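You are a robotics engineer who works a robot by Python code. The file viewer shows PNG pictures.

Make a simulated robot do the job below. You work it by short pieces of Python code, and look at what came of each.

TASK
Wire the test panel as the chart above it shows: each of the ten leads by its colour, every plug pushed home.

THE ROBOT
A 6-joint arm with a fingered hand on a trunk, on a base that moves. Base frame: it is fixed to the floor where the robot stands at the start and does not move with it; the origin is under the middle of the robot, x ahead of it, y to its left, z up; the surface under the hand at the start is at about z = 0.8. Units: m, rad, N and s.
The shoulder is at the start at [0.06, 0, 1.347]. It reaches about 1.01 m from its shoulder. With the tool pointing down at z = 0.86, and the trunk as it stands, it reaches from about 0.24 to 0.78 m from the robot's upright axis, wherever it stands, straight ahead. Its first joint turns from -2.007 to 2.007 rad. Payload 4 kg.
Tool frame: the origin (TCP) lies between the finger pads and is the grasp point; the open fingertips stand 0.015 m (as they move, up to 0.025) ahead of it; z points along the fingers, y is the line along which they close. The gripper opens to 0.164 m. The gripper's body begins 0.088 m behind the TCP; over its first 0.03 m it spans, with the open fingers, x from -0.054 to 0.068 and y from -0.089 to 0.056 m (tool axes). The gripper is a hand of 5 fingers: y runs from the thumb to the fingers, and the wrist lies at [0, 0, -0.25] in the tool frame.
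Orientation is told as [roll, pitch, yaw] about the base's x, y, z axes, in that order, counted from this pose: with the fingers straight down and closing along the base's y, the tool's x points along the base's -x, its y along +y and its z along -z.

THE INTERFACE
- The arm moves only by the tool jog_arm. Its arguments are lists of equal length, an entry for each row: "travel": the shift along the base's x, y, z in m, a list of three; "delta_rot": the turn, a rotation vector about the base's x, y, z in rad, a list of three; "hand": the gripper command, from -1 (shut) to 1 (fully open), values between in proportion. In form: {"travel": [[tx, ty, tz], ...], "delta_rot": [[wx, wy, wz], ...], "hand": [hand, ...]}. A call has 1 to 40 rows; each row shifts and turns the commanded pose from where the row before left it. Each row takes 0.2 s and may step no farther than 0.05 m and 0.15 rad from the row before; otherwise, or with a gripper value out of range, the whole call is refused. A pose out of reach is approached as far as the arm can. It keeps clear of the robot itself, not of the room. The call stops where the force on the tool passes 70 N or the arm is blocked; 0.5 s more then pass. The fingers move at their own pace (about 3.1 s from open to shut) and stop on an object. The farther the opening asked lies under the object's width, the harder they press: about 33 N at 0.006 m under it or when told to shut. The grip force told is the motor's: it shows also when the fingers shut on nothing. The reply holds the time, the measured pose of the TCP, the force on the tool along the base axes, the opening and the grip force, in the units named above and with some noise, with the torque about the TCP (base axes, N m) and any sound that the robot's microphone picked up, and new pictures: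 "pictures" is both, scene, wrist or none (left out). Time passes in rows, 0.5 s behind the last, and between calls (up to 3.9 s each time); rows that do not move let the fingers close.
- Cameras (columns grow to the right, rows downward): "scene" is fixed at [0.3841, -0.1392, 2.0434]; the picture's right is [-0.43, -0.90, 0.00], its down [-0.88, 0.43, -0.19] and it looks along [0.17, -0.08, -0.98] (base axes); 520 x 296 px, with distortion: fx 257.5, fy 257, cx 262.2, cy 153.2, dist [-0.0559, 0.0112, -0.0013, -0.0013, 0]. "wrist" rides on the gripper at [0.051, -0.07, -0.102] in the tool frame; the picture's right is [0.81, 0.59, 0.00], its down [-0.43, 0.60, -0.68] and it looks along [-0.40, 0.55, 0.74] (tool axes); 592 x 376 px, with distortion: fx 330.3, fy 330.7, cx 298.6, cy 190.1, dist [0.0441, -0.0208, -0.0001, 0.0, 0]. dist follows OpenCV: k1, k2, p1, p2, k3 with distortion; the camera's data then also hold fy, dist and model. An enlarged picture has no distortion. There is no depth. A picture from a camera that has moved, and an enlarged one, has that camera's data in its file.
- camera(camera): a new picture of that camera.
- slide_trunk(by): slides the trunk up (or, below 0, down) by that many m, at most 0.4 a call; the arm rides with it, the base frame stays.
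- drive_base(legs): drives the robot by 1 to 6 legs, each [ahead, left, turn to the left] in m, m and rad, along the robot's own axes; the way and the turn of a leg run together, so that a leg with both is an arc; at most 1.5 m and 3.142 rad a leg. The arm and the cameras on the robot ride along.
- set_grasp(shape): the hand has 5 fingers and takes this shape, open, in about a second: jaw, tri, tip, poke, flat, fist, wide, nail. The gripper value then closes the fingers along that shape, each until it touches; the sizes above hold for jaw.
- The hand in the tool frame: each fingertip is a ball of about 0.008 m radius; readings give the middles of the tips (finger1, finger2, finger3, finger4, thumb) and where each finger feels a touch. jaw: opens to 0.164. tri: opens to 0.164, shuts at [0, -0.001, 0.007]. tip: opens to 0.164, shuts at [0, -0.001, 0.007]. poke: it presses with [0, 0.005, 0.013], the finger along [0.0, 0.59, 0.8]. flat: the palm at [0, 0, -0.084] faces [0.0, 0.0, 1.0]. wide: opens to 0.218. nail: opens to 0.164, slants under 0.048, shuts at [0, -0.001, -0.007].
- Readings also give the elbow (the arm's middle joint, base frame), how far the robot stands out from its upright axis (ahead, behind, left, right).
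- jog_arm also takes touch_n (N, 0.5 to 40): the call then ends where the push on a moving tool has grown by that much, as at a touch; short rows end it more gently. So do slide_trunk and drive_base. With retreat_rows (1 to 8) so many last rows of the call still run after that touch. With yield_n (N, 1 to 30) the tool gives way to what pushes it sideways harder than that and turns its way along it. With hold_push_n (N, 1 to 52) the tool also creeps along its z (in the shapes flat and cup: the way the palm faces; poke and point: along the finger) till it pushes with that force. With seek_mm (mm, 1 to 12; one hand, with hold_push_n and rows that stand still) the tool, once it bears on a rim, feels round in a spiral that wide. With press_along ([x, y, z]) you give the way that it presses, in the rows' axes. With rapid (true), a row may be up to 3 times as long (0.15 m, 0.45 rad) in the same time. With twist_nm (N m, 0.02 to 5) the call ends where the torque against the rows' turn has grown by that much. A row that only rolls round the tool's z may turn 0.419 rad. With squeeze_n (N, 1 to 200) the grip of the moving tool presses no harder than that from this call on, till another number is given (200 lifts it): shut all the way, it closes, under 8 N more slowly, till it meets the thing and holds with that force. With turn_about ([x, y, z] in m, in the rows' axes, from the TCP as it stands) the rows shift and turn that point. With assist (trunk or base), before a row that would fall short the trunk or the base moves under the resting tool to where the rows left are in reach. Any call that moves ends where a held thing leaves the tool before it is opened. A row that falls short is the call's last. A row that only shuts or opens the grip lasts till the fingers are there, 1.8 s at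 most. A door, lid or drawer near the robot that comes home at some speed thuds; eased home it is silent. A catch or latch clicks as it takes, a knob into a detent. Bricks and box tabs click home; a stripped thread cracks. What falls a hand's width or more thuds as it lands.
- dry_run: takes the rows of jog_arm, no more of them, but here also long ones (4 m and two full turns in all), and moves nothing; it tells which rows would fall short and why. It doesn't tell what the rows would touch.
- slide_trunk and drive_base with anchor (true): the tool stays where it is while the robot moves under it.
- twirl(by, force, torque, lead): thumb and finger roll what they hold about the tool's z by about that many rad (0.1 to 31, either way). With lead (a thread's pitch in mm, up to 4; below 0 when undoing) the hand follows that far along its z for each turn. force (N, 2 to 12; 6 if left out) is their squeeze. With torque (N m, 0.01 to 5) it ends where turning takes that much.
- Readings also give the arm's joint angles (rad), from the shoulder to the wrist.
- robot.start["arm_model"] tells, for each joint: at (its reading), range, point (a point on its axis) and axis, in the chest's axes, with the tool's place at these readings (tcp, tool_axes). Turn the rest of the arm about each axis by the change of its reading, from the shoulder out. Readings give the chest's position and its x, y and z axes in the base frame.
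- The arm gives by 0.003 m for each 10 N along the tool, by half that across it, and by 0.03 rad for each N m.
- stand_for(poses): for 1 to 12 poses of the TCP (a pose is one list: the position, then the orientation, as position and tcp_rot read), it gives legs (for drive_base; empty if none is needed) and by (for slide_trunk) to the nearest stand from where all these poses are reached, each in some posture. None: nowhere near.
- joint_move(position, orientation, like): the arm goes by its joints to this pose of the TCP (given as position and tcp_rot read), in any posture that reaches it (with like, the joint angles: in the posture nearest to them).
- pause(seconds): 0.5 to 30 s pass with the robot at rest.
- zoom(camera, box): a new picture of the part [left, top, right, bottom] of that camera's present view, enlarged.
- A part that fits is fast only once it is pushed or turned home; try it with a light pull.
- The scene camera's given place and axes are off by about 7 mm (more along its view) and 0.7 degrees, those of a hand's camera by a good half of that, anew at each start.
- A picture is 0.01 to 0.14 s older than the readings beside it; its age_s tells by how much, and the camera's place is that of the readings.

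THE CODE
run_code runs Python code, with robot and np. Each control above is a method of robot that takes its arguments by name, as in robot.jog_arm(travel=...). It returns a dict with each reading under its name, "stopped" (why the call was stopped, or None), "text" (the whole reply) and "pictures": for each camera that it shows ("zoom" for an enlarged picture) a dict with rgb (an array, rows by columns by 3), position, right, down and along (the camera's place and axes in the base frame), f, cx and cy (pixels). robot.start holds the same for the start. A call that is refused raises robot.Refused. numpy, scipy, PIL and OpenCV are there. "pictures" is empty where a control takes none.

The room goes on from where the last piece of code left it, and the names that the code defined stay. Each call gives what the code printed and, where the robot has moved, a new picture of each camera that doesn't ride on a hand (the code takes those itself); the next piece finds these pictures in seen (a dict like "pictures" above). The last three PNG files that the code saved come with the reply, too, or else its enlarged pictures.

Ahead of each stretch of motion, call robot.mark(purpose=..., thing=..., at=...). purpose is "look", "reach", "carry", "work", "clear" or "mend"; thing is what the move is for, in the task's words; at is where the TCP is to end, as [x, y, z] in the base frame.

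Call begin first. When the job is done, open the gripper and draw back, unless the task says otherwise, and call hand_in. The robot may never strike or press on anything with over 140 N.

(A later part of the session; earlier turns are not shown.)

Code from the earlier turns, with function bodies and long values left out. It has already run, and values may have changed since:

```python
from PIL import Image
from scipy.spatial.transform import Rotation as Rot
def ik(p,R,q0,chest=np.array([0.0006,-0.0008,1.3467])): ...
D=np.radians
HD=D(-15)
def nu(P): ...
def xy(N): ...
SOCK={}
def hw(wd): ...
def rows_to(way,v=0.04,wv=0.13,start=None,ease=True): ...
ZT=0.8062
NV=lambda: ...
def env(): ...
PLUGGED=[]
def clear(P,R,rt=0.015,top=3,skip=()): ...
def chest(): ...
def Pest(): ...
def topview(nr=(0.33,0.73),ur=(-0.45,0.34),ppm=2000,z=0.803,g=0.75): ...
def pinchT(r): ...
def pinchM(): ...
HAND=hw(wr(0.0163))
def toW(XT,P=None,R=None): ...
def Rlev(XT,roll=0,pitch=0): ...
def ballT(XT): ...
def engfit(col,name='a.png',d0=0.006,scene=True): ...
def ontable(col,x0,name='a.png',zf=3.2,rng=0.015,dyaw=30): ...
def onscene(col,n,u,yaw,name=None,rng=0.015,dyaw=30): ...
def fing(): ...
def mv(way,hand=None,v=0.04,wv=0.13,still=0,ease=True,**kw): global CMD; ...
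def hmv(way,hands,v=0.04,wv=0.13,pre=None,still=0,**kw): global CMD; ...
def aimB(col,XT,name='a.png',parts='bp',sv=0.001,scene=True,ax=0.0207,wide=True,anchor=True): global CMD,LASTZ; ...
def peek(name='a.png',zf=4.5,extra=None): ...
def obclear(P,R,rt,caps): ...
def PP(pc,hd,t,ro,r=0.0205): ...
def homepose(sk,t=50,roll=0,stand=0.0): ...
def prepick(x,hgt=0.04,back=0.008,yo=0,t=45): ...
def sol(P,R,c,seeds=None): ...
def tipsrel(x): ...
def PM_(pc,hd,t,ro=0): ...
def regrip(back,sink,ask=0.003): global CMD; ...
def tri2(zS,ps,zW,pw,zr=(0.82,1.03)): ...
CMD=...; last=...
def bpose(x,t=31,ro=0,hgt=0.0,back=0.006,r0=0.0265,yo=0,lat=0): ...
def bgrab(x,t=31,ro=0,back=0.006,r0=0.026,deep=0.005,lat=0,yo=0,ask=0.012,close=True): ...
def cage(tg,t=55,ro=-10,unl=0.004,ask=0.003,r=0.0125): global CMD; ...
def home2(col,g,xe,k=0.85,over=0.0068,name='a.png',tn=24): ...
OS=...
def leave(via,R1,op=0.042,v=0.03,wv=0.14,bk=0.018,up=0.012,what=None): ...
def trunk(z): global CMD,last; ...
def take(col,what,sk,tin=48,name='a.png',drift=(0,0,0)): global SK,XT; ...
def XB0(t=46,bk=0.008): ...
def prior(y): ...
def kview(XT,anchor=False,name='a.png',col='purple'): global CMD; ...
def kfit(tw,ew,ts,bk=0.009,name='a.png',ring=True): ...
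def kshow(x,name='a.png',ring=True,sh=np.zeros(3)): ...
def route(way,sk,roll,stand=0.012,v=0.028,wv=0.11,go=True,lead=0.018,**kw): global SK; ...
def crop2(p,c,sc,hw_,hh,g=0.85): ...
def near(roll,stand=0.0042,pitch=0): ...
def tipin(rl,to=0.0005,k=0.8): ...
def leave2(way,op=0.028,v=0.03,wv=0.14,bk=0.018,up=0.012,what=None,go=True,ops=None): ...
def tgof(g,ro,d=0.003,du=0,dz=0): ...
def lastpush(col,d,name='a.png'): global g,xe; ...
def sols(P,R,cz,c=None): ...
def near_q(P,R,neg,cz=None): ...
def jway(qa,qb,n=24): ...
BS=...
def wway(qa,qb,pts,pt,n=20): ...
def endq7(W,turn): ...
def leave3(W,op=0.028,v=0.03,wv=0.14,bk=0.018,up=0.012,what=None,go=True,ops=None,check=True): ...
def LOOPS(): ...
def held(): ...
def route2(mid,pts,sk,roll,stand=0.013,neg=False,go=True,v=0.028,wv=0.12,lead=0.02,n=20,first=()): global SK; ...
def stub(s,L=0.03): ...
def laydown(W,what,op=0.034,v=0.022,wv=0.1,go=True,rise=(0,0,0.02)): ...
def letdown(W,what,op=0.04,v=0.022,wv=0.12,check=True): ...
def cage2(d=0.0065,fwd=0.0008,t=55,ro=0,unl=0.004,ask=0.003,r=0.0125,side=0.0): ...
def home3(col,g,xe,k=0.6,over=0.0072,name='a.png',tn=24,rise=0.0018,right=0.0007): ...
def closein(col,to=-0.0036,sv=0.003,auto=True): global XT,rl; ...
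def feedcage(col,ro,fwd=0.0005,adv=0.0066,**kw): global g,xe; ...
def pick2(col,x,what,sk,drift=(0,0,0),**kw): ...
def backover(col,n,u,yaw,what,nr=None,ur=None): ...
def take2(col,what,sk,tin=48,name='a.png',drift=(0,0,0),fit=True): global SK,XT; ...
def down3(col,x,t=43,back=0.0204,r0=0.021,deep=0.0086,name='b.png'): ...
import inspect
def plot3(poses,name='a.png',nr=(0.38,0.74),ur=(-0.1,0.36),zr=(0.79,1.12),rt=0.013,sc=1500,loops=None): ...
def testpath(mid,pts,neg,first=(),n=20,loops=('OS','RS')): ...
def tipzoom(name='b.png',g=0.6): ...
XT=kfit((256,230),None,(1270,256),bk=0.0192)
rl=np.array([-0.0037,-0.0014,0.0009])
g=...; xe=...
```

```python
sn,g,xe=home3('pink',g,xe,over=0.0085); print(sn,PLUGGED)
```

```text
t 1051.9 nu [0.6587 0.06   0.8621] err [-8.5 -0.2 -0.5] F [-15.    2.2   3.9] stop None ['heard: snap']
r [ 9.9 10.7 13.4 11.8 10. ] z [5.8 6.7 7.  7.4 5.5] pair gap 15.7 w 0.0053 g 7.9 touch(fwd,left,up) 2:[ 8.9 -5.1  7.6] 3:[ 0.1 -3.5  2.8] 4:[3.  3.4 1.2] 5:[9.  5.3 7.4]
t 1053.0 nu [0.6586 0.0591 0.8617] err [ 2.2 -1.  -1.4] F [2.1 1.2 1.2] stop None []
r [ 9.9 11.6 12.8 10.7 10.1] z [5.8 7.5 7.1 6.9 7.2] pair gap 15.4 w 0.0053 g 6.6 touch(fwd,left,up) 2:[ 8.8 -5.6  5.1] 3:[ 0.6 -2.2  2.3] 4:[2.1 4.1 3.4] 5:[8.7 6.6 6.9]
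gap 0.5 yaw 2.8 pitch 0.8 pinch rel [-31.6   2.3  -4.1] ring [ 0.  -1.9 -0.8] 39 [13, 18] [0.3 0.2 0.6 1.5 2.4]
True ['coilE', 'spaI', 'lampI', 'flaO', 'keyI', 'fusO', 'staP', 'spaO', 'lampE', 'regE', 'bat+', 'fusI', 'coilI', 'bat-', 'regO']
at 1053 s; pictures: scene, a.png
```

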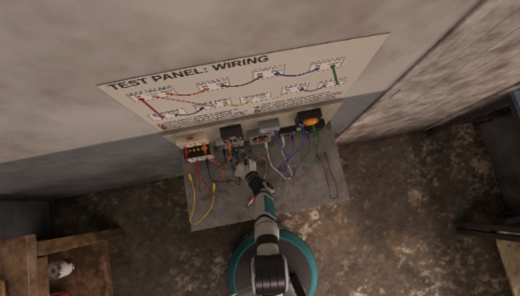

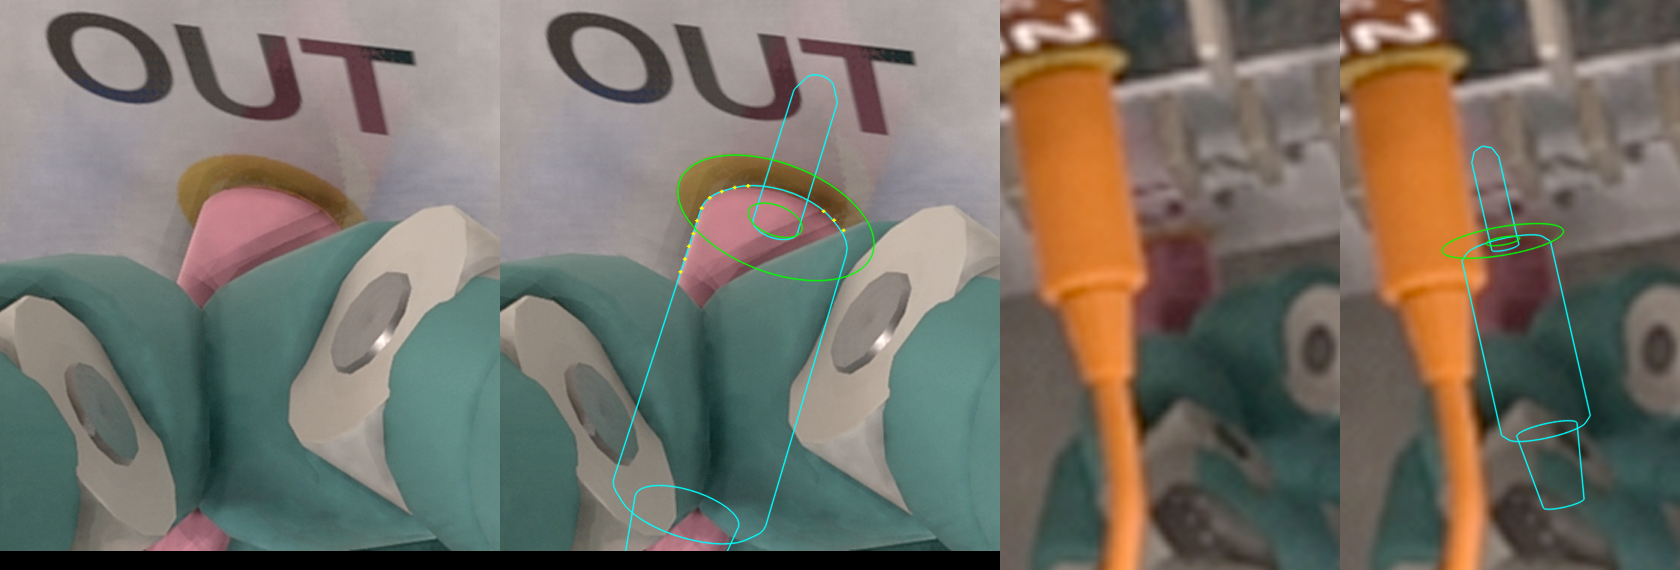

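```python
xp1,_=onscene('pink',.435,.02,128,'a.png')
Image.fromarray(topview()).save('b.png')
for hd in (128,110,90):
    x=xp1.copy(); x[3]=HD+D(hd); P,R=prepick(x,0.0,0.0,0,43)
    print(hd,[np.round(q,2) for q in sols(P,R,chest()[2])],[(k,obclear(P,R,0.021,S)) for k,S in LOOPS().items() if k in('OS','BS')])
for cz in (1.03,1.12,1.2,1.3):
    P,R=prepick(xp1,0,0,0,43); print(cz,[np.round(q,2) for q in sols(P,R,cz)]); P,R=homepose('fusC',48,0); print('   fusC',[np.round(q,2) for q in sols(P,R,cz)])
print(last['joint angles']); print(robot.start['arm_model'] if 0 else [j['range'] for j in robot.start['arm_model']['joints']] if 'joints' in robot.start['arm_model'] else robot.start['arm_model'].keys())
```

```text
pink nu [0.431  0.0225 0.8066] yaw 135.7 [76] 1.35 [0.1 0.2 0.4 0.5 1.6]
128 [array([ 0.49,  0.73,  0.  ,  1.64,  0.44,  1.43, -0.8 ]), array([ 0.49,  0.73,  0.  ,  1.64, -2.7 , -1.43,  2.34])] [('BS', (3.2, 'wrist')), ('OS', (131.9, 'f2.2'))]
110 [array([ 0.56,  0.64,  0.  ,  1.8 ,  0.6 ,  1.28, -0.69]), array([ 0.56,  0.64,  0.  ,  1.8 , -2.55, -1.28,  2.45])] [('BS', (39.2, 'wrist')), ('OS', (145.1, 'f2.2'))]
90 [array([ 0.63,  0.53,  0.  ,  1.99,  0.79,  1.1 , -0.61]), array([ 0.63,  0.53,  0.  ,  1.99, -2.35, -1.1 ,  2.53])] [('BS', (87.5, 'palm')), ('OS', (163.4, 'f2.2'))]
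1.03 [array([ 0.46,  0.76,  0.  ,  1.58,  0.38,  1.48, -0.86]), array([ 0.46,  0.76,  0.  ,  1.58, -2.76, -1.48,  2.28])]
   fusC [array([-0.11,  0.32,  0.  ,  1.75, -0.8 ,  0.38,  2.9 ]), array([-0.11,  0.32,  0.  ,  1.75,  2.34, -0.38, -0.25])]
1.12 [array([ 0.46,  0.93,  0.  ,  1.54,  0.38,  1.35, -0.91]), array([ 0.46,  0.93,  0.  ,  1.54, -2.76, -1.35,  2.23])]
   fusC [array([-0.11,  0.44,  0.  ,  1.83, -1.31,  0.28, -2.85]), array([-0.11,  0.44,  0.  ,  1.83,  1.83, -0.28,  0.29])]
1.2 [array([ 0.46,  1.11,  0.  ,  1.45,  0.39,  1.27, -0.94]), array([ 0.46,  1.11,  0.  ,  1.45, -2.75, -1.27,  2.2 ])]
   fusC [array([-0.11,  0.58,  0.  ,  1.85, -1.88,  0.28, -2.26]), array([-0.11,  0.58,  0.  ,  1.85,  1.26, -0.28,  0.88])]
1.3 [array([ 0.46,  1.36,  0.  ,  1.26,  0.4 ,  1.22, -0.97]), array([ 0.46,  1.36,  0.  ,  1.26, -2.74, -1.22,  2.18])]
   fusC [array([-0.11,  0.79,  0.  ,  1.81, -2.32,  0.37, -1.79]), array([-0.11,  0.79,  0.  ,  1.81,  0.82, -0.37,  1.35])]
[0.372, 0.613, 0.0, 2.011, 2.323, 0.757, 0.051]
dict_keys(['at', 'range', 'point', 'axis', 'slides', 'tcp', 'tool_axes'])
at 1053 s; pictures: a.png, b.png
```

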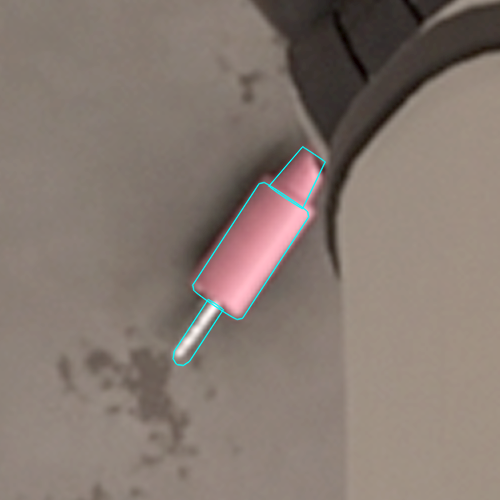

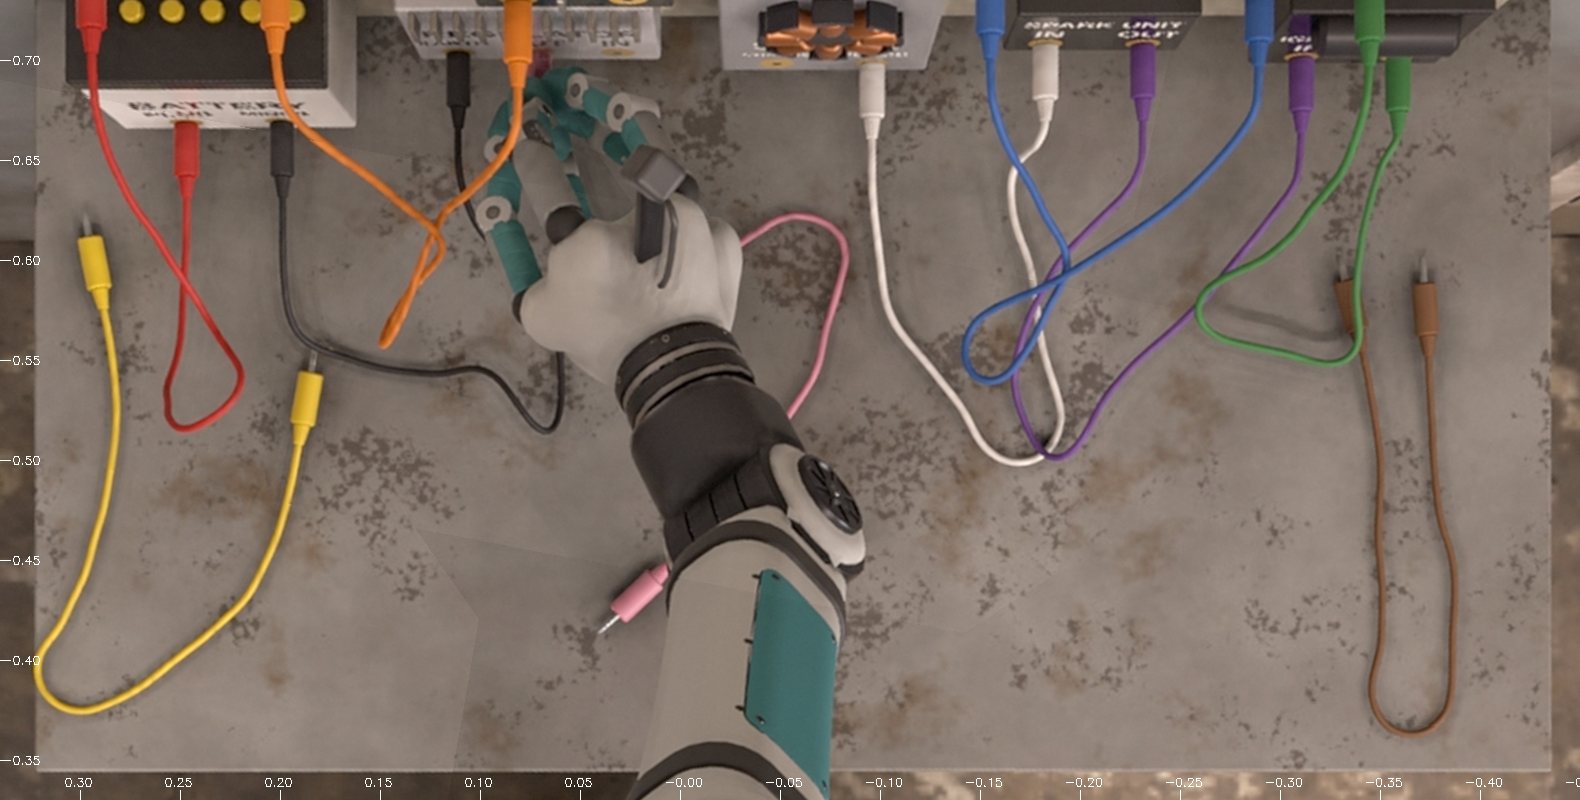

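```python
print(robot.start['arm_model']['range'])
X_=lambda n,u,y:np.r_[xy([n,u,ZT]),HD+D(y),0]
items=[('p1',prepick(xp1,0,0,0,43)),('p1 pre',prepick(xp1,0.035,0.008,0,43)),('fusC45',homepose('fusC',45,0)),('fusC55',homepose('fusC',55,0)),('y2',prepick(X_(.532,.186,-10),0,0,0,43)),('regI45',homepose('regI',45,40)),('regI55',homepose('regI',55,40)),('y1',prepick(X_(.56,.28,20),0,0,0,43)),('y1b',prepick(X_(.50,.27,60),0,0,0,43)),('staC45',homepose('staC',45,-5)),('staC55',homepose('staC',55,-5)),('br',prepick(X_(.578,-.35,5),0,0,0,43)),('keyO45',homepose('keyO',45,20)),('keyO55',homepose('keyO',55,20)),('flaI45',homepose('flaI',45,-10)),('flaI55',homepose('flaI',55,-10))]
for nm_,(P,R) in items:
    print(nm_.ljust(7),' | '.join(' '.join(str(np.round(q[4:],2)) for q in sols(P,R,cz)) for cz in (1.03,1.13,1.22)))
P,R=prepick(xp1,0,0,0,43); print(clear(P,R,0.021,3,skip=('table',)),obclear(P,R,0.021,BS)); P,R=prepick(xp1,0.035,0.008,0,43); print(clear(P,R,0.021,3,skip=('table',)),obclear(P,R,0.021,BS))
```

```text
[[-1.95477, 1.95477], [-0.31416, 2.70526], [0.0, 0.0], [0.03491, 2.56563], [-2.86234, 2.86234], [-1.41372, 1.41372], [-3.00197, 3.00197]]
p1      [ 0.38  1.48 -0.86] [-2.76 -1.48  2.28] | [ 0.39  1.34 -0.91] [-2.76 -1.34  2.23] | [ 0.4   1.26 -0.95] [-2.75 -1.26  2.19]
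p1 pre  [ 0.37  1.54 -0.84] [-2.77 -1.54  2.3 ] | [ 0.38  1.4  -0.89] [-2.76 -1.4   2.25] | [ 0.39  1.3  -0.93] [-2.76 -1.3   2.21]
fusC45  [-0.64  0.43  2.74] [ 2.5  -0.43 -0.41] | [-1.08  0.28 -3.07] [ 2.06 -0.28  0.07] | [-1.73  0.25 -2.4 ] [ 1.41 -0.25  0.74]
fusC55  [-1.33  0.32 -2.85] [ 1.81 -0.32  0.29] | [-1.99  0.34 -2.16] [ 1.15 -0.34  0.98] | [-2.35  0.44 -1.77] [ 0.79 -0.44  1.37]
y2      [-1.77  0.45 -2.07] [ 1.37 -0.45  1.08] | [-2.14  0.53 -1.65] [ 1.   -0.53  1.49] | [-2.31  0.62 -1.45] [ 0.83 -0.62  1.69]
regI45  [1.8  0.66 0.4 ] [-1.34 -0.66 -2.74] | [2.   0.71 0.15] [-1.14 -0.71 -3.  ] | [ 2.11  0.76 -0.  ] [-1.03 -0.76  3.14]
regI55  [2.23 0.7  0.02] [-0.91 -0.7  -3.12] | [ 2.37  0.82 -0.16] [-0.78 -0.82  2.98] | [ 2.43  0.9  -0.26] [-0.71 -0.9   2.88]
y1      [-2.71  0.19 -1.6 ] [ 0.43 -0.19  1.54] | [-2.92  0.38 -1.37] [ 0.22 -0.38  1.77] | [-2.97  0.5  -1.32] [ 0.17 -0.5   1.83]
y1b     [ 1.6   0.52 -0.39] [-1.54 -0.52  2.76] | [ 1.93  0.56 -0.77] [-1.21 -0.56  2.37] | [ 2.11  0.62 -0.99] [-1.03 -0.62  2.15]
staC45  [ 3.1   0.09 -1.34] [-0.04 -0.09  1.8 ] | [ 3.13  0.28 -1.37] [-0.01 -0.28  1.77] | [ 3.13  0.4  -1.37] [-0.01 -0.4   1.77]
staC55  [ 3.04  0.38 -1.3 ] [-0.1  -0.38  1.84] | [ 3.07  0.56 -1.33] [-0.07 -0.56  1.81] | [ 3.08  0.68 -1.34] [-0.06 -0.68  1.8 ]
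br      [ 1.26  0.56 -0.01] [-1.88 -0.56  3.13] | [ 1.51  0.53 -0.3 ] [-1.63 -0.53  2.84] | [ 1.68  0.53 -0.49] [-1.46 -0.53  2.65]
keyO45  [1.02 0.4  1.06] [-2.12 -0.4  -2.08] | [1.59 0.34 0.45] [-1.55 -0.34 -2.69] | [ 2.07  0.39 -0.06] [-1.07 -0.39  3.08]
keyO55  [1.79 0.3  0.31] [-1.35 -0.3  -2.83] | [ 2.35  0.41 -0.28] [-0.79 -0.41  2.86] | [ 2.57  0.56 -0.53] [-0.57 -0.56  2.61]
flaI45  [-0.09  0.27  1.75] [ 3.05 -0.27 -1.39] | [-0.49  0.05  2.15] [ 2.65 -0.05 -0.99] | [-2.98  0.14 -1.64] [ 0.16 -0.14  1.5 ]
flaI55  [1.61 0.03 0.04] [-1.53 -0.03 -3.1 ] | [ 3.    0.23 -1.35] [-0.14 -0.23  1.79] | [ 3.06  0.42 -1.42] [-0.08 -0.42  1.72]
[(30.6, 'plug_flaO', 'wrist'), (62.7, 'coils', 'wrist'), (64.9, 'fla', 'wrist')] (-0.4, 'wrist')
[(26.0, 'plug_flaO', 'wrist'), (59.2, 'fla', 'wrist'), (74.7, 'coils', 'wrist')] (7.2, 'wrist')
at 1053 s; pictures: none, as the robot has not moved
```

```python
A=PP((.60,.04,.885),4,52,40)
leave3([A],op=0.03,v=0.03)
last=robot.slide_trunk(by=0.19,anchor=True); CMD=Pest(); print(last['stopped'],nu(CMD[0]),last['joint angles'],chest())
xp1,_=onscene('pink',.431,.0225,135,'a.png')
Image.fromarray(topview()).save('b.png')
B=prepick(xp1,0.035,0.008,0,43); qa=np.array(last['joint angles']); qb=near_q(*B,False)
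W1,Q=wway(qa,qb,[(.55,.035,.892),(.49,.02,.878)],pinchT(0.0205),16); print(np.round(Q.min(0),2),np.round(Q.max(0),2))
for (P,R) in W1[1::2]: print(np.round(nu(P+R@pinchT(0.0205)),3),np.round(nu(R[:,2]),2),clear(P,R,0.022,1),obclear(P,R,0.022,OS),obclear(P,R,0.022,BS))
```

```text
clear (16.3, 'fins', 'f1.1') [('BS', (88.7, 'palm')), ('OS', (31.4, 'f5.2')), ('GS', (179.1, 'palm')), ('VS', (144.1, 'f2.2')), ('RS', (153.9, 'f4.2'))]
t 1055.1 nu [0.6058 0.0288 0.8984] err [ 0.3 -0.4  0.1] F [-0.2 -0.4 -1.1] stop None [] q [0.476, 0.44, 0.0, 2.119, 2.004, 0.731, 0.157]
None [0.6056 0.0289 0.8981] [0.476, 0.922, 0.0, 1.977, 2.272, 0.916, -0.234] [-0.0688  0.0175  1.2165]
pink nu [0.4307 0.0227 0.8067] yaw 137.3 [76] 1.33 [0.1 0.2 0.4 0.5 1.7]
[ 0.46  0.92  0.    1.43  0.37  0.94 -0.94] [ 0.65  1.09  0.    1.97  2.15  1.32 -0.28]
[0.579 0.038 0.888] [ 0.69  0.56 -0.46] [(61.4, 'table', 'f3.2')] (46.9, 'f5.1') (84.6, 'palm')
[0.558 0.036 0.891] [ 0.59  0.67 -0.45] [(65.0, 'table', 'f3.2')] (61.3, 'f1.1') (83.7, 'palm')
[0.538 0.032 0.889] [ 0.46  0.76 -0.46] [(66.1, 'table', 'f3.2')] (67.1, 'f1.1') (81.8, 'palm')
[0.518 0.027 0.885] [ 0.3   0.82 -0.49] [(65.0, 'table', 'f3.1')] (83.3, 'f1.1') (73.6, 'palm')
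[0.498 0.022 0.88 ] [ 0.11  0.83 -0.54] [(64.1, 'table', 'f3.1')] (104.6, 'f2.2') (68.5, 'wrist')
[0.481 0.016 0.87 ] [-0.1   0.79 -0.61] [(57.8, 'table', 'f3.1')] (104.7, 'f2.2') (46.4, 'wrist')
[0.466 0.01  0.856] [-0.31  0.66 -0.68] [(45.6, 'table', 'f4.1')] (112.3, 'f2.2') (21.0, 'wrist')
[0.452 0.003 0.843] [-0.5   0.46 -0.73] [(23.6, 'plug_flaO', 'wrist')] (109.8, 'palm') (6.6, 'wrist')
at 1058 s; pictures: scene, a.png, b.png
```

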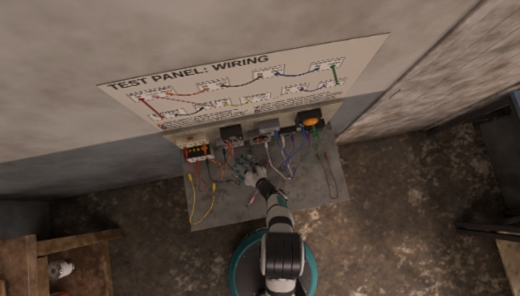

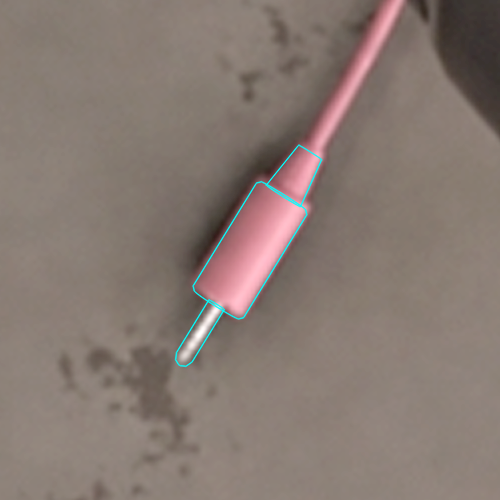

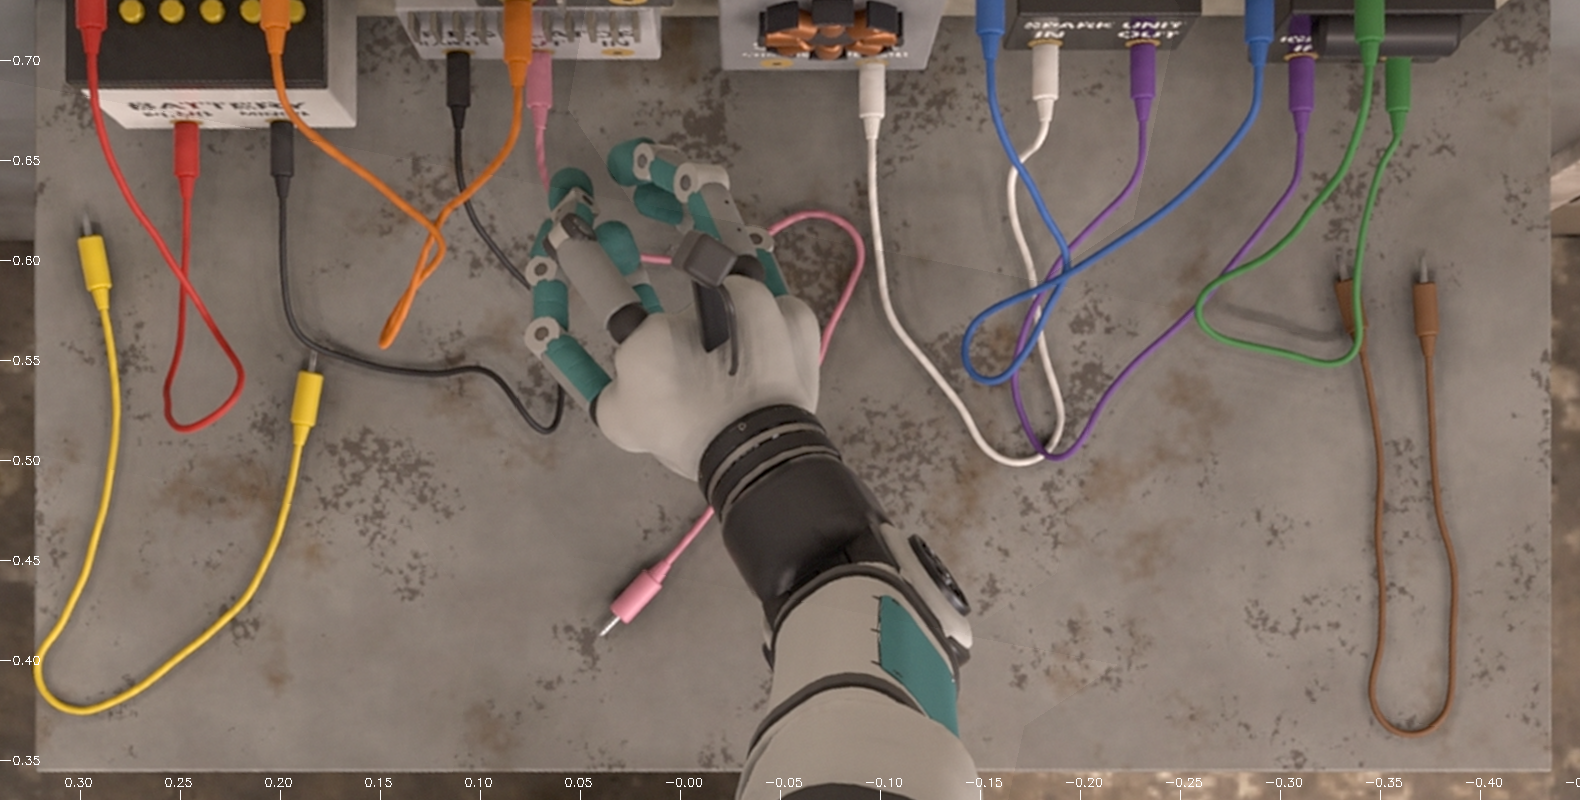

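```python
B=prepick(xp1,0.030,0.003,0,43); qb=near_q(*B,False)
W1,Q=wway(qa,qb,[(.55,.035,.892),(.485,.022,.875)],pinchT(0.0205),16); print(clear(*B,0.022,2))
robot.mark(purpose='reach',thing='second pink plug',at=B[0].tolist())
hmv(W1,[hw(0.03)],v=0.03,wv=0.14,still=1)
x,_=ontable('pink',xp1,'a.png',zf=2.4,rng=0.008,dyaw=15); Image.fromarray(topview()).save('b.png')
```

```text
[(27.0, 'plug_flaO', 'wrist'), (27.5, 'table', 'f3.0')]
t 1062.8 nu [0.4421 0.0104 0.8545] err [-0.4 -1.4  0.6] F [-0.1  0.5 -0.6] stop None [] q [0.454, 1.084, 0.0, 1.447, 0.372, 1.306, -0.948]
pink nu [0.4323 0.0225 0.8067] d [ 1.5 -0.2 -0. ] yaw 136.5 pitch -1.8 [32] 0.29 [0.1 0.2 0.4 0.7 1.7]
at 1063 s; pictures: scene, a.png, b.png
```

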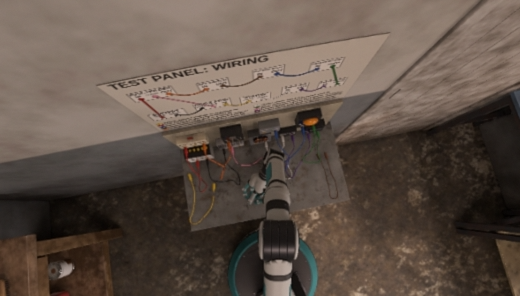

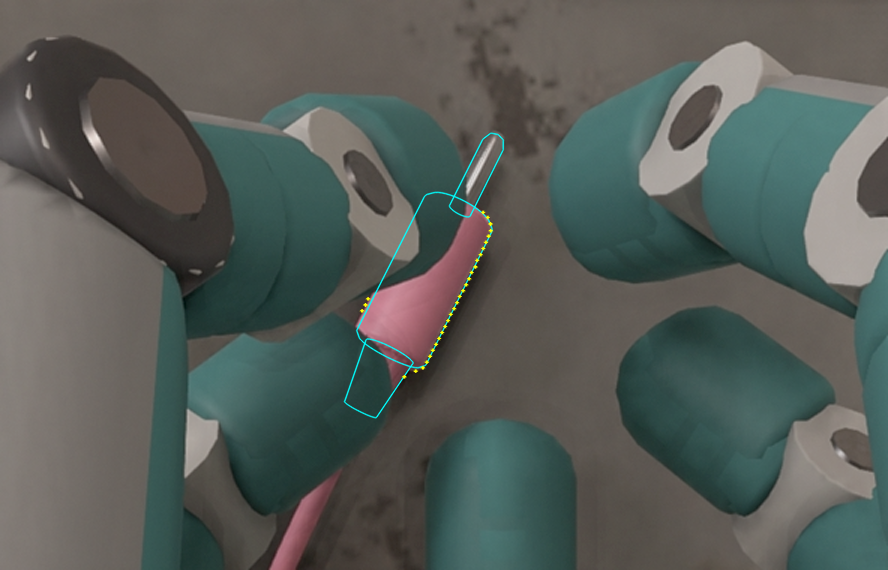

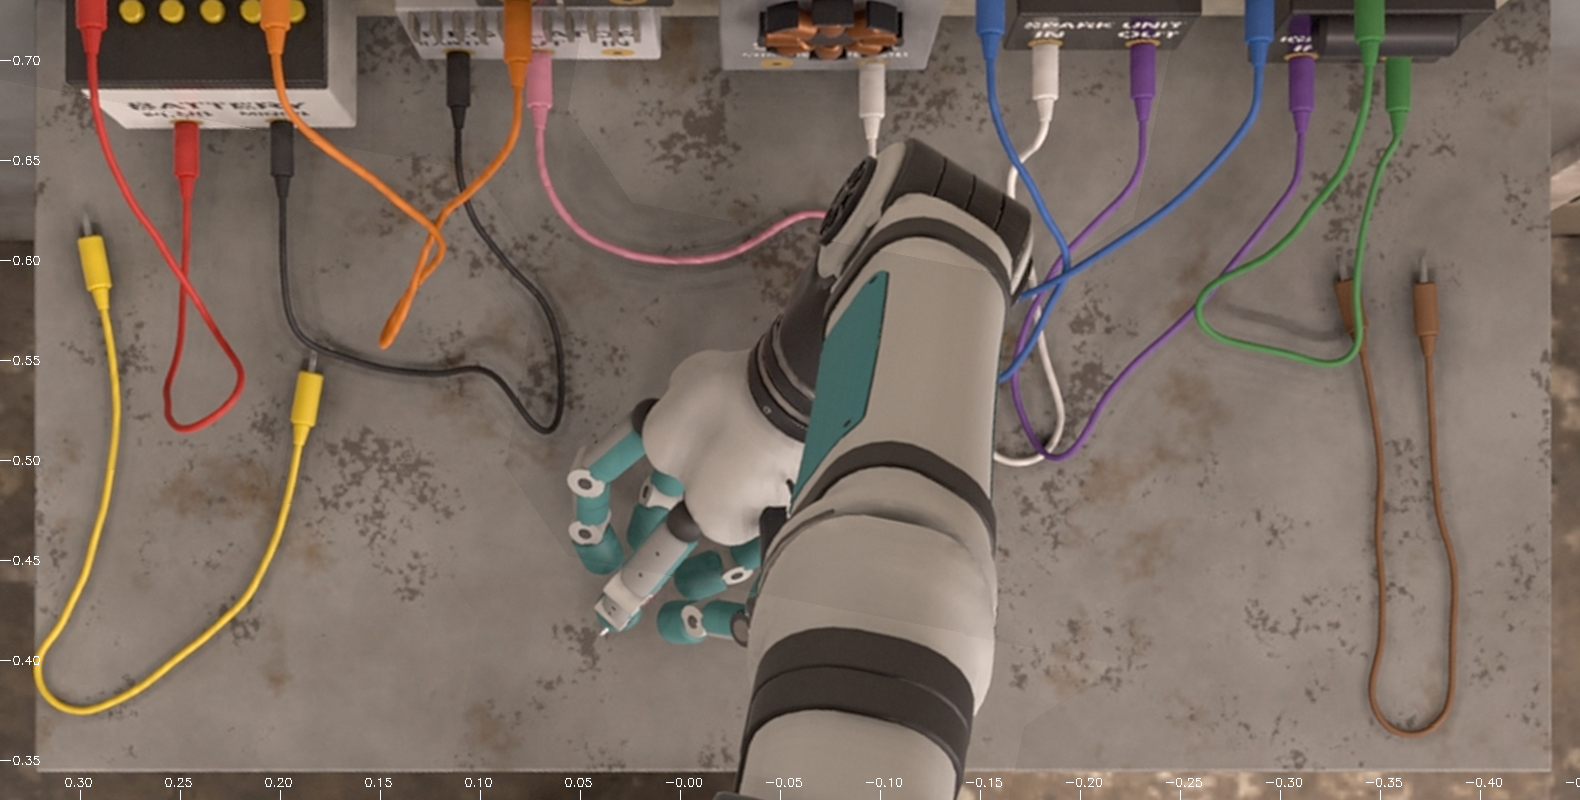

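```python
robot.mark(purpose='reach',thing='second pink plug',at=x[:3].tolist())
ok,x2=pick2('pink',x,'pink plug to fuse box charge socket','fusC',drift=(0.001,0.002,0),back=0.0208); print(ok)
```

```text
t 1065.2 nu [0.4435 0.0124 0.8208] F [ 0.6 -3.5 14.8] stop None []
r [21.1 20.4 16.9 17.  21.1] z [5.4 6.2 3.8 5.4 6.6] pair gap 23.7 w 0.0267 g 0.1 touch(fwd,left,up) 3:[ -1.5 -10.8  -8.9] 4:[-1.4 10.9 -9.1]
pink nu [0.4316 0.0221 0.8067] d [-0.7 -0.4  0.1] yaw 137.5 pitch -2.1 [31] 0.41 [0.1 0.2 0.4 0.7 1.6]
rel [-21.3  -0.5   2.5] Fz 14.8
1 [ 2.9 -1.9 24.5] z 831.1
2 [ -7.3 -20.4  13.7] z 820.7
3 [-22.3 -12.3   2.1] z 809.7
4 [-20.4  11.3   1.3] z 808.7
5 [-6.3 19.  13.3] z 820.3
t 1066.3 nu [0.4435 0.0128 0.8168] F [ 1.7 -2.2  8.1] stop None []
r [ 9.3 12.2 10.3  9.5 12.7] z [5.7 5.8 5.8 4.9 7.1] pair gap 15.2 w 0.0096 g 8.2 touch(fwd,left,up) 3:[ 2.4 -5.1 -0.9]
t 1068.0 nu [0.4434 0.0156 0.8335] F [0.  0.7 0.1] stop None []
r [ 8.7 12.2 10.1 10.6 12.7] z [3.9 5.8 4.6 4.9 7.1] pair gap 15.3 w 0.009 g 8.5 touch(fwd,left,up) 3:[ 3.1 -5.6  0.1]
held: yaw 136.6 pitch -5.3 pinch [-20.9  -0.6   1.1] [40, 55] 0.58 [0.1 0.4 0.7 0.4 0.9] [-1.4  0.5  0. ]
in-hand pitch 48.1
True
at 1068 s; pictures: scene, b.png, a.png
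```

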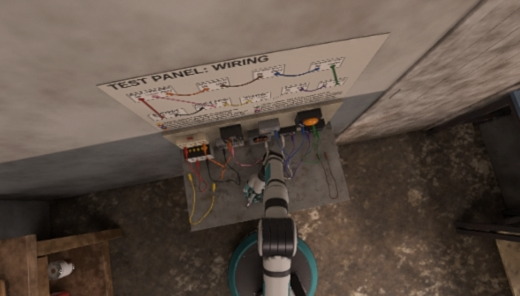

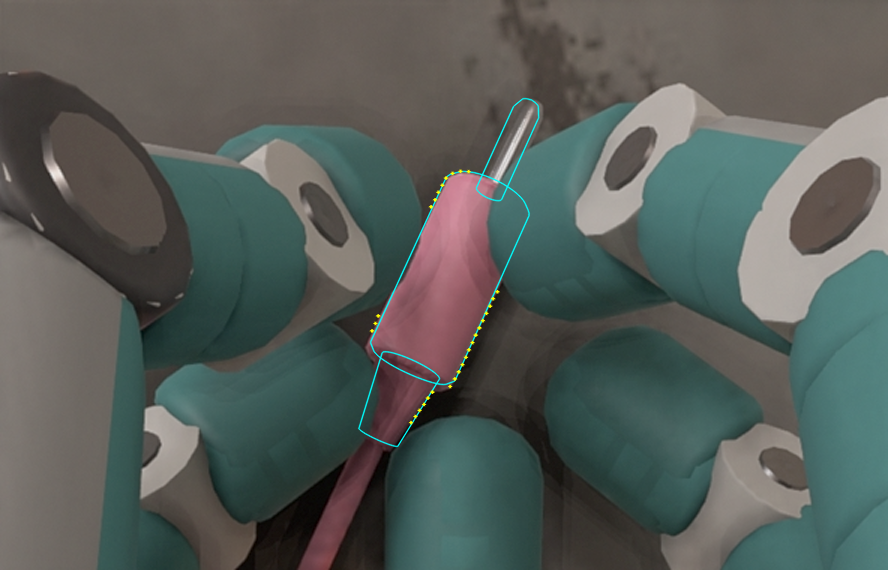

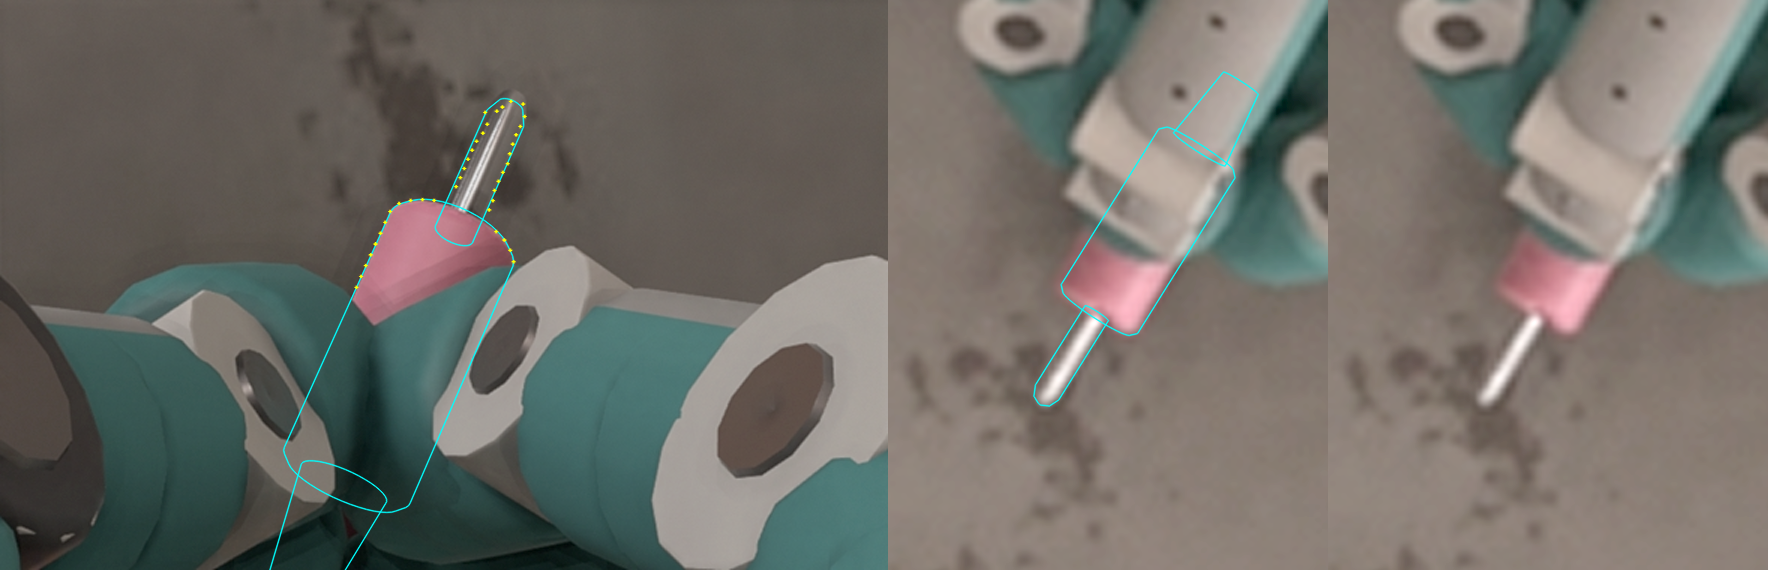

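```python
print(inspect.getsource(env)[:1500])
route2(((.565,.196,1.022),0,48,0),[(.455,.06,.91),(.475,.12,.965),(.51,.17,1.005)],'fusC',0,neg=True,go=False,first=[((.442,.02,.862),130,44,0)],stand=0.012)
Ri=Rlev(XT,0); tg=SOCK['fusC']-NV()*0.012-Ri@ballT(XT); print(clear(tg+NV()*0.019,Ri,0.012,4)); print(clear(*homepose('fusC',55,0),0.012,4))
```

```text
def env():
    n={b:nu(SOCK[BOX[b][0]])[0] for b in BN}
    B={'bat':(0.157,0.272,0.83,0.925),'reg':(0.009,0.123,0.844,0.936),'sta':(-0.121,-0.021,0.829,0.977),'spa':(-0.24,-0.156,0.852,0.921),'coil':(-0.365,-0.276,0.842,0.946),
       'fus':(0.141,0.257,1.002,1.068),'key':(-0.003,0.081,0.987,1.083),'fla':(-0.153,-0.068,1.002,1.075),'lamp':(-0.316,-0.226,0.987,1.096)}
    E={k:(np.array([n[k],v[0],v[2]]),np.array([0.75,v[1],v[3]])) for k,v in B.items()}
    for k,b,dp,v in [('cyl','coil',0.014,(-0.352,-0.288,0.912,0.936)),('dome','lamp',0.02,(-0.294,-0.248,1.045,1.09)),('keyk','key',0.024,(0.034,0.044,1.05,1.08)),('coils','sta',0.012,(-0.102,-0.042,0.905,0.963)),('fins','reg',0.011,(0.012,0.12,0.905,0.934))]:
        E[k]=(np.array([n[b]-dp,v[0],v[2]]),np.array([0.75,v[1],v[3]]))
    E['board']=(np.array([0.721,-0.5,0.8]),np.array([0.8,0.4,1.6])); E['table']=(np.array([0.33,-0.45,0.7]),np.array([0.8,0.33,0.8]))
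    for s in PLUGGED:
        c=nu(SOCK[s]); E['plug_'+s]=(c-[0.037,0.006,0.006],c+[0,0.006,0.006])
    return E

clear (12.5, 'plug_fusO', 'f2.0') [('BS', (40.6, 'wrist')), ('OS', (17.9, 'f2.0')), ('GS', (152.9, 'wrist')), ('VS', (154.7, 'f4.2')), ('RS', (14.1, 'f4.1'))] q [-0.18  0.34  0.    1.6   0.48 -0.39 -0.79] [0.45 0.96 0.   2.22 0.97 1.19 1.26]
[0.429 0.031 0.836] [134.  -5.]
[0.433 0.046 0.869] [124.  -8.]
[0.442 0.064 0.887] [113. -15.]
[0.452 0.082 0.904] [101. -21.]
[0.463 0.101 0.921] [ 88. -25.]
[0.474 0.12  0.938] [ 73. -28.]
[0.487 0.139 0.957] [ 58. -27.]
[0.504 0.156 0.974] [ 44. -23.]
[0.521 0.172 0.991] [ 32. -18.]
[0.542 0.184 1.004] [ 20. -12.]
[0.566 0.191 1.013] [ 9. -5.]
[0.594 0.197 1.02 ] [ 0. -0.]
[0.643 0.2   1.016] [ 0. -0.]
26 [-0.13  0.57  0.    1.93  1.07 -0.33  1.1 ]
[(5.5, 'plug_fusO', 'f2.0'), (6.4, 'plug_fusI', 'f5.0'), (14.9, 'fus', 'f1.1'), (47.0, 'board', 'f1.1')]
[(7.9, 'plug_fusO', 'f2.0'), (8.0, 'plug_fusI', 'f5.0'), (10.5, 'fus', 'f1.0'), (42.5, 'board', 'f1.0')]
at 1068 s; pictures: none, as the robot has not moved
```

```python
F1=[((.442,.02,.862),130,45,0),((.452,.055,.905),100,48,0),((.472,.11,.955),62,49,0)]
route2(((.565,.196,1.021),0,49,0),[(.505,.165,1.0)],'fusC',0,neg=True,go=False,first=F1,stand=0.012,n=12)
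```

```text
clear (12.5, 'plug_fusO', 'f2.0') [('BS', (29.2, 'wrist')), ('OS', (17.9, 'f2.0')), ('GS', (133.7, 'wrist')), ('VS', (147.1, 'palm')), ('RS', (14.1, 'f4.1'))] q [-0.18  0.35  0.    2.15  0.92 -0.41 -0.6 ] [0.36 0.52 0.   2.2  1.5  0.7  1.3 ]
[0.429 0.031 0.836] [134.  -4.]
[0.433 0.046 0.871] [122.  -2.]
[0.442 0.065 0.891] [109.  -1.]
[0.452 0.083 0.911] [95.  0.]
[0.464 0.103 0.929] [81.  0.]
[0.476 0.121 0.947] [68.  1.]
[0.49  0.14  0.962] [58. -6.]
[0.505 0.159 0.976] [ 48. -14.]
[0.521 0.175 0.992] [ 34. -16.]
[0.545 0.184 1.002] [ 20. -13.]
[0.568 0.191 1.012] [ 9. -6.]
[0.593 0.197 1.02 ] [0. 1.]
[0.643 0.2   1.016] [ 0. -0.]
26 [-0.13  0.57  0.    1.93  1.07 -0.33  1.1 ]
at 1068 s; pictures: none, as the robot has not moved
```

```python
F1=[((.442,.02,.862),130,45,0),((.452,.055,.905),100,48,0),((.472,.11,.955),62,50,0),((.487,.138,.978),46,50,0)]
ok=route2(((.565,.196,1.021),0,49,0),[(.52,.175,1.006)],'fusC',0,neg=True,first=F1,stand=0.012,n=12,v=0.024); print(ok,last['joint angles'])
XT,rl=aimB('pink',XT); Image.fromarray(topview()).save('b.png')
```

```text
clear (12.5, 'plug_fusO', 'f2.0') [('BS', (29.3, 'wrist')), ('OS', (17.9, 'f2.0')), ('GS', (133.7, 'wrist')), ('VS', (147.2, 'palm')), ('RS', (14.1, 'f4.1'))] q [-0.18  0.36  0.    2.15  0.92 -0.41 -0.66] [0.25 0.44 0.   2.29 1.91 0.59 1.3 ]
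Traceback (most recent call last):
  File "code485", line 2, in <module>
    ok=route2(((.565,.196,1.021),0,49,0),[(.52,.175,1.006)],'fusC',0,neg=True,first=F1,stand=0.012,n=12,v=0.024); print(ok,last['joint angles'])
  File "code377", line 16, in route2
    mv(W,v=v,wv=wv); fing(); return not last['stopped'] and held()
    ~~^^^^^^^^^^^^^
  File "code113", line 14, in mv
    jog(tr,dr,[HAND if hand is None else hand]*len(tr),**kw); E=Pest()
    ~~~^^^^^^^^^^^^^^^^^^^^^^^^^^^^^^^^^^^^^^^^^^^^^^^^^^^^^
  File "code113", line 7, in jog
    if not t.startswith('every'): raise Short('not run: '+t)
                                  ^^^^^^^^^^^^^^^^^^^^^^^^^^
Short: not run: would fall short: row 20, 21, 22, 23 (row 20: the arm can't take that pose from this posture; short by 0.005 m and 0.052 rad; another posture of the arm reaches the last pose; with assist the robot looks for a place from which the rows are in reach)
at 1070 s; pictures: scene
```

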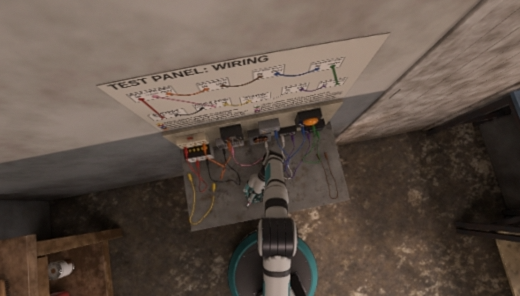

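```python
def buildW(mid,pts,sk,roll,first,neg,stand=0.012,n=20,lead=0.02):
    Ri=Rlev(XT,D(roll)); tg=SOCK[sk]-NV()*stand-Ri@ballT(XT); W0=[PM_(*w) for w in first]; q=np.array(last['joint angles'])
    for P,R in rows_to(W0,0.02,0.1,start=CMD)[2] if W0 else [CMD]: q,e=ik(P,R,q,chest())
    W1,Q=wway(q,near_q(*PM_(*mid),neg),pts,pinchM(),n); return W0+W1+[(tg-NV()*lead,Ri),(tg,Ri)]
def dryW(W,v,wv):
    tr,dr,ps=rows_to(W,v,wv,start=CMD); t=robot.dry_run(travel=[list(map(float,a)) for a in tr],delta_rot=[list(map(float,a)) for a in dr],hand=[HAND]*len(tr))['text'].split('\n')[0]
    return len(tr),t[:60],round(min(np.degrees(toW(XT,P,R)[4]) for P,R in ps))
for k in (2,3,4):
    for v,wv in ((0.024,0.12),(0.02,0.1)):
        pts=[(.475,.12,.965),(.51,.17,1.005)] if k==2 else [(.515,.172,1.004)]
        print(k,v,dryW(buildW(((.565,.196,1.021),0,49,0),pts,'fusC',0,F1[:k],True),v,wv))
```

```text
2 0.024 (27, "would fall short: row 19 (row 19: the arm can't take that po", -23)
2 0.02 (32, "would fall short: row 23 (row 23: the arm can't take that po", -23)
3 0.024 (27, "would fall short: row 20, 21, 22, 23 (row 20: the arm can't ", -17)
3 0.02 (32, "would fall short: row 23, 24, 25, 26 (row 23: the arm can't ", -16)
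4 0.024 (27, "would fall short: row 20, 21, 22, 23 (row 20: the arm can't ", -14)
4 0.02 (32, 'would fall short: row 24, 25, 26, 27, 28 (row 24: the arm ca', -14)
at 1074 s; pictures: scene
```

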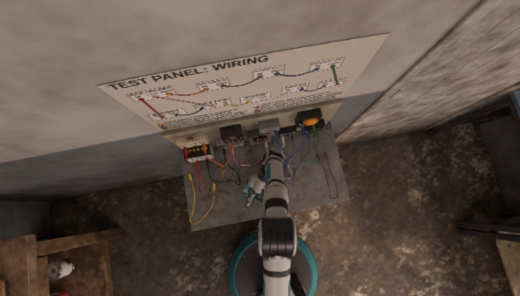

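```python
def buildW2(mid,pts,sk,roll,first,neg,eps=0,stand=0.012,n=20,lead=0.02):
    Ri=Rlev(XT,D(roll)); tg=SOCK[sk]-NV()*stand-Ri@ballT(XT); W0=[PM_(*w) for w in first]; q=np.array(last['joint angles'])
    for P,R in rows_to(W0,0.02,0.1,start=CMD)[2] if W0 else [CMD]: q,e=ik(P,R,q,chest())
    W1,Q=wway(q,near_q(*PM_(*mid),neg),pts,pinchM(),n); i=np.abs(Q[:,5]).argmin(); ax=W1[min(i+1,n-1)][1][:,2]-W1[i-1][1][:,2]; ax/=np.linalg.norm(ax); out=[]
    for (P,R),q in zip(W1,Q):
        R2=Rot.from_rotvec(ax*eps*np.exp(-(q[5]/0.22)**2)).as_matrix()@R; out.append((P+R@pinchM()-R2@pinchM(),R2))
    return W0+out+[(tg-NV()*lead,Ri),(tg,Ri)]
for eps in (-0.05,-0.025,0.025,0.05):
    print(eps,dryW(buildW2(((.565,.196,1.021),0,49,0),[(.515,.172,1.004)],'fusC',0,F1[:3],True,eps),0.024,0.12))
```

```text
-0.05 (27, 'would fall short: row 19, 20, 21, 22, 23 (row 19: the arm ca', -18)
-0.025 (27, "would fall short: row 19, 20 (row 19: the arm can't take tha", -17)
0.025 (27, 'would fall short: row 19, 20, 21, 22, 23 (row 19: the arm ca', -16)
0.05 (27, 'would fall short: row 20, 21, 22, 23 (row 20: joint 4 at its', -16)
at 1077 s; pictures: scene
```

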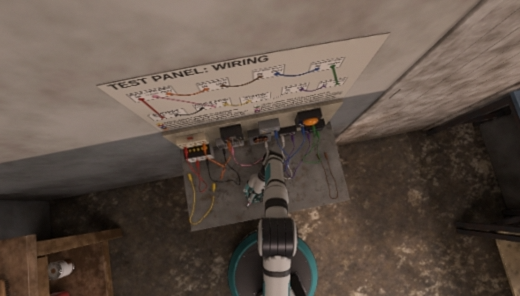

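```python
W=buildW2(((.565,.196,1.021),0,49,0),[(.515,.172,1.004)],'fusC',0,F1[:3],True,0)
tr,dr,ps=rows_to(W,0.024,0.12,start=CMD)
for i,(P,R) in enumerate(ps):
    a_,b_=sols(P,R,chest()[2]); print(i+1,np.round(nu(P),3),np.round(a_[[0,1,3]],2),np.round(a_[4:],2),np.round(b_[4:],2))
print(robot.dry_run(travel=[list(map(float,a)) for a in tr],delta_rot=[list(map(float,a)) for a in dr],hand=[HAND]*len(tr))['text'][:900])
```

```text
1 [0.443 0.017 0.845] [0.46 1.1  1.45] [ 0.41  1.28 -0.93] [-2.73 -1.28  2.21]
2 [0.441 0.021 0.868] [0.47 1.05 1.5 ] [ 0.46  1.29 -0.9 ] [-2.68 -1.29  2.24]
3 [0.443 0.028 0.879] [0.49 1.01 1.56] [ 0.53  1.26 -0.86] [-2.61 -1.26  2.28]
4 [0.446 0.036 0.889] [0.5  0.97 1.62] [ 0.61  1.23 -0.83] [-2.53 -1.23  2.31]
5 [0.448 0.044 0.898] [0.52 0.92 1.69] [ 0.7   1.19 -0.8 ] [-2.44 -1.19  2.34]
6 [0.45  0.052 0.908] [0.52 0.88 1.76] [ 0.79  1.14 -0.78] [-2.35 -1.14  2.37]
7 [0.453 0.061 0.917] [0.53 0.83 1.83] [ 0.88  1.09 -0.76] [-2.26 -1.09  2.38]
8 [0.457 0.07  0.926] [0.52 0.79 1.9 ] [ 0.99  1.04 -0.75] [-2.15 -1.04  2.39]
9 [0.461 0.08  0.935] [0.51 0.74 1.98] [ 1.11  0.98 -0.75] [-2.03 -0.98  2.39]
10 [0.464 0.09  0.944] [0.5  0.69 2.05] [ 1.24  0.93 -0.75] [-1.9  -0.93  2.39]
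11 [0.468 0.099 0.953] [0.47 0.64 2.13] [ 1.38  0.88 -0.77] [-1.76 -0.88  2.38]
12 [0.472 0.109 0.962] [0.44 0.59 2.2 ] [ 1.53  0.83 -0.79] [-1.61 -0.83  2.36]
13 [0.479 0.119 0.97 ] [0.38 0.53 2.2 ] [ 1.52  0.72 -0.63] [-1.63 -0.72  2.52]
14 [0.486 0.13  0.977] [0.3  0.48 2.19] [ 1.45  0.6  -0.42] [-1.69 -0.6   2.72]
15 [0.494 0.14  0.985] [0.23 0.44 2.19] [ 1.39  0.48 -0.22] [-1.75 -0.48  2.93]
16 [0.501 0.15  0.993] [0.15 0.4  2.19] [ 1.33  0.36 -0.01] [-1.82 -0.36  3.13]
17 [0.508 0.16  1.001] [0.08 0.38 2.19] [1.27 0.24 0.19] [-1.88 -0.24 -2.95]
18 [0.515 0.17  1.008] [0.02 0.36 2.19] [1.21 0.12 0.39] [-1.93 -0.12 -2.75]
19 [0.524 0.177 1.014] [-0.04  0.36  2.18] [1.17 0.01 0.55] [-1.97 -0.01 -2.59]
20 [0.534 0.182 1.018] [-0.08  0.37  2.17] [-2.06  0.09 -2.37] [ 1.08 -0.09  0.77]
21 [0.544 0.186 1.021] [-0.12  0.39  2.17] [-2.11  0.19 -2.21] [ 1.03 -0.19  0.93]
22 [0.554 0.191 1.025] [-0.15  0.41  2.16] [-2.16  0.29 -2.05] [ 0.98 -0.29  1.09]
23 [0.563 0.195 1.028] [-0.18  0.44  2.15] [-2.21  0.38 -1.88] [ 0.93 -0.38  1.26]
24 [0.582 0.197 1.028] [-0.17  0.47  2.1 ] [-2.19  0.39 -1.88] [ 0.95 -0.39  1.26]
25 [0.606 0.199 1.026] [-0.15  0.52  2.02] [-2.14  0.36 -1.95] [ 1.   -0.36  1.19]
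26 [0.624 0.199 1.025] [-0.14  0.55  1.96] [-2.09  0.33 -2.01] [ 1.05 -0.33  1.13]
27 [0.633 0.199 1.025] [-0.13  0.57  1.93] [-2.07  0.33 -2.04] [ 1.07 -0.33  1.1 ]
would fall short: row 20, 21, 22, 23 (row 20: the arm can't take that pose from this posture; short by 0.012 m and 0.105 rad; another posture of the arm reaches the last pose; with assist the robot looks for a place from which the rows are in reach)
fingertips at the last pose, as now bent (base frame): [[0.671, 0.035, 1.029], [0.667, 0.024, 1.025], [0.66, 0.03, 1.017], [0.663, 0.044, 1.017], [0.672, 0.046, 1.024]]
at 1079 s; pictures: scene
```

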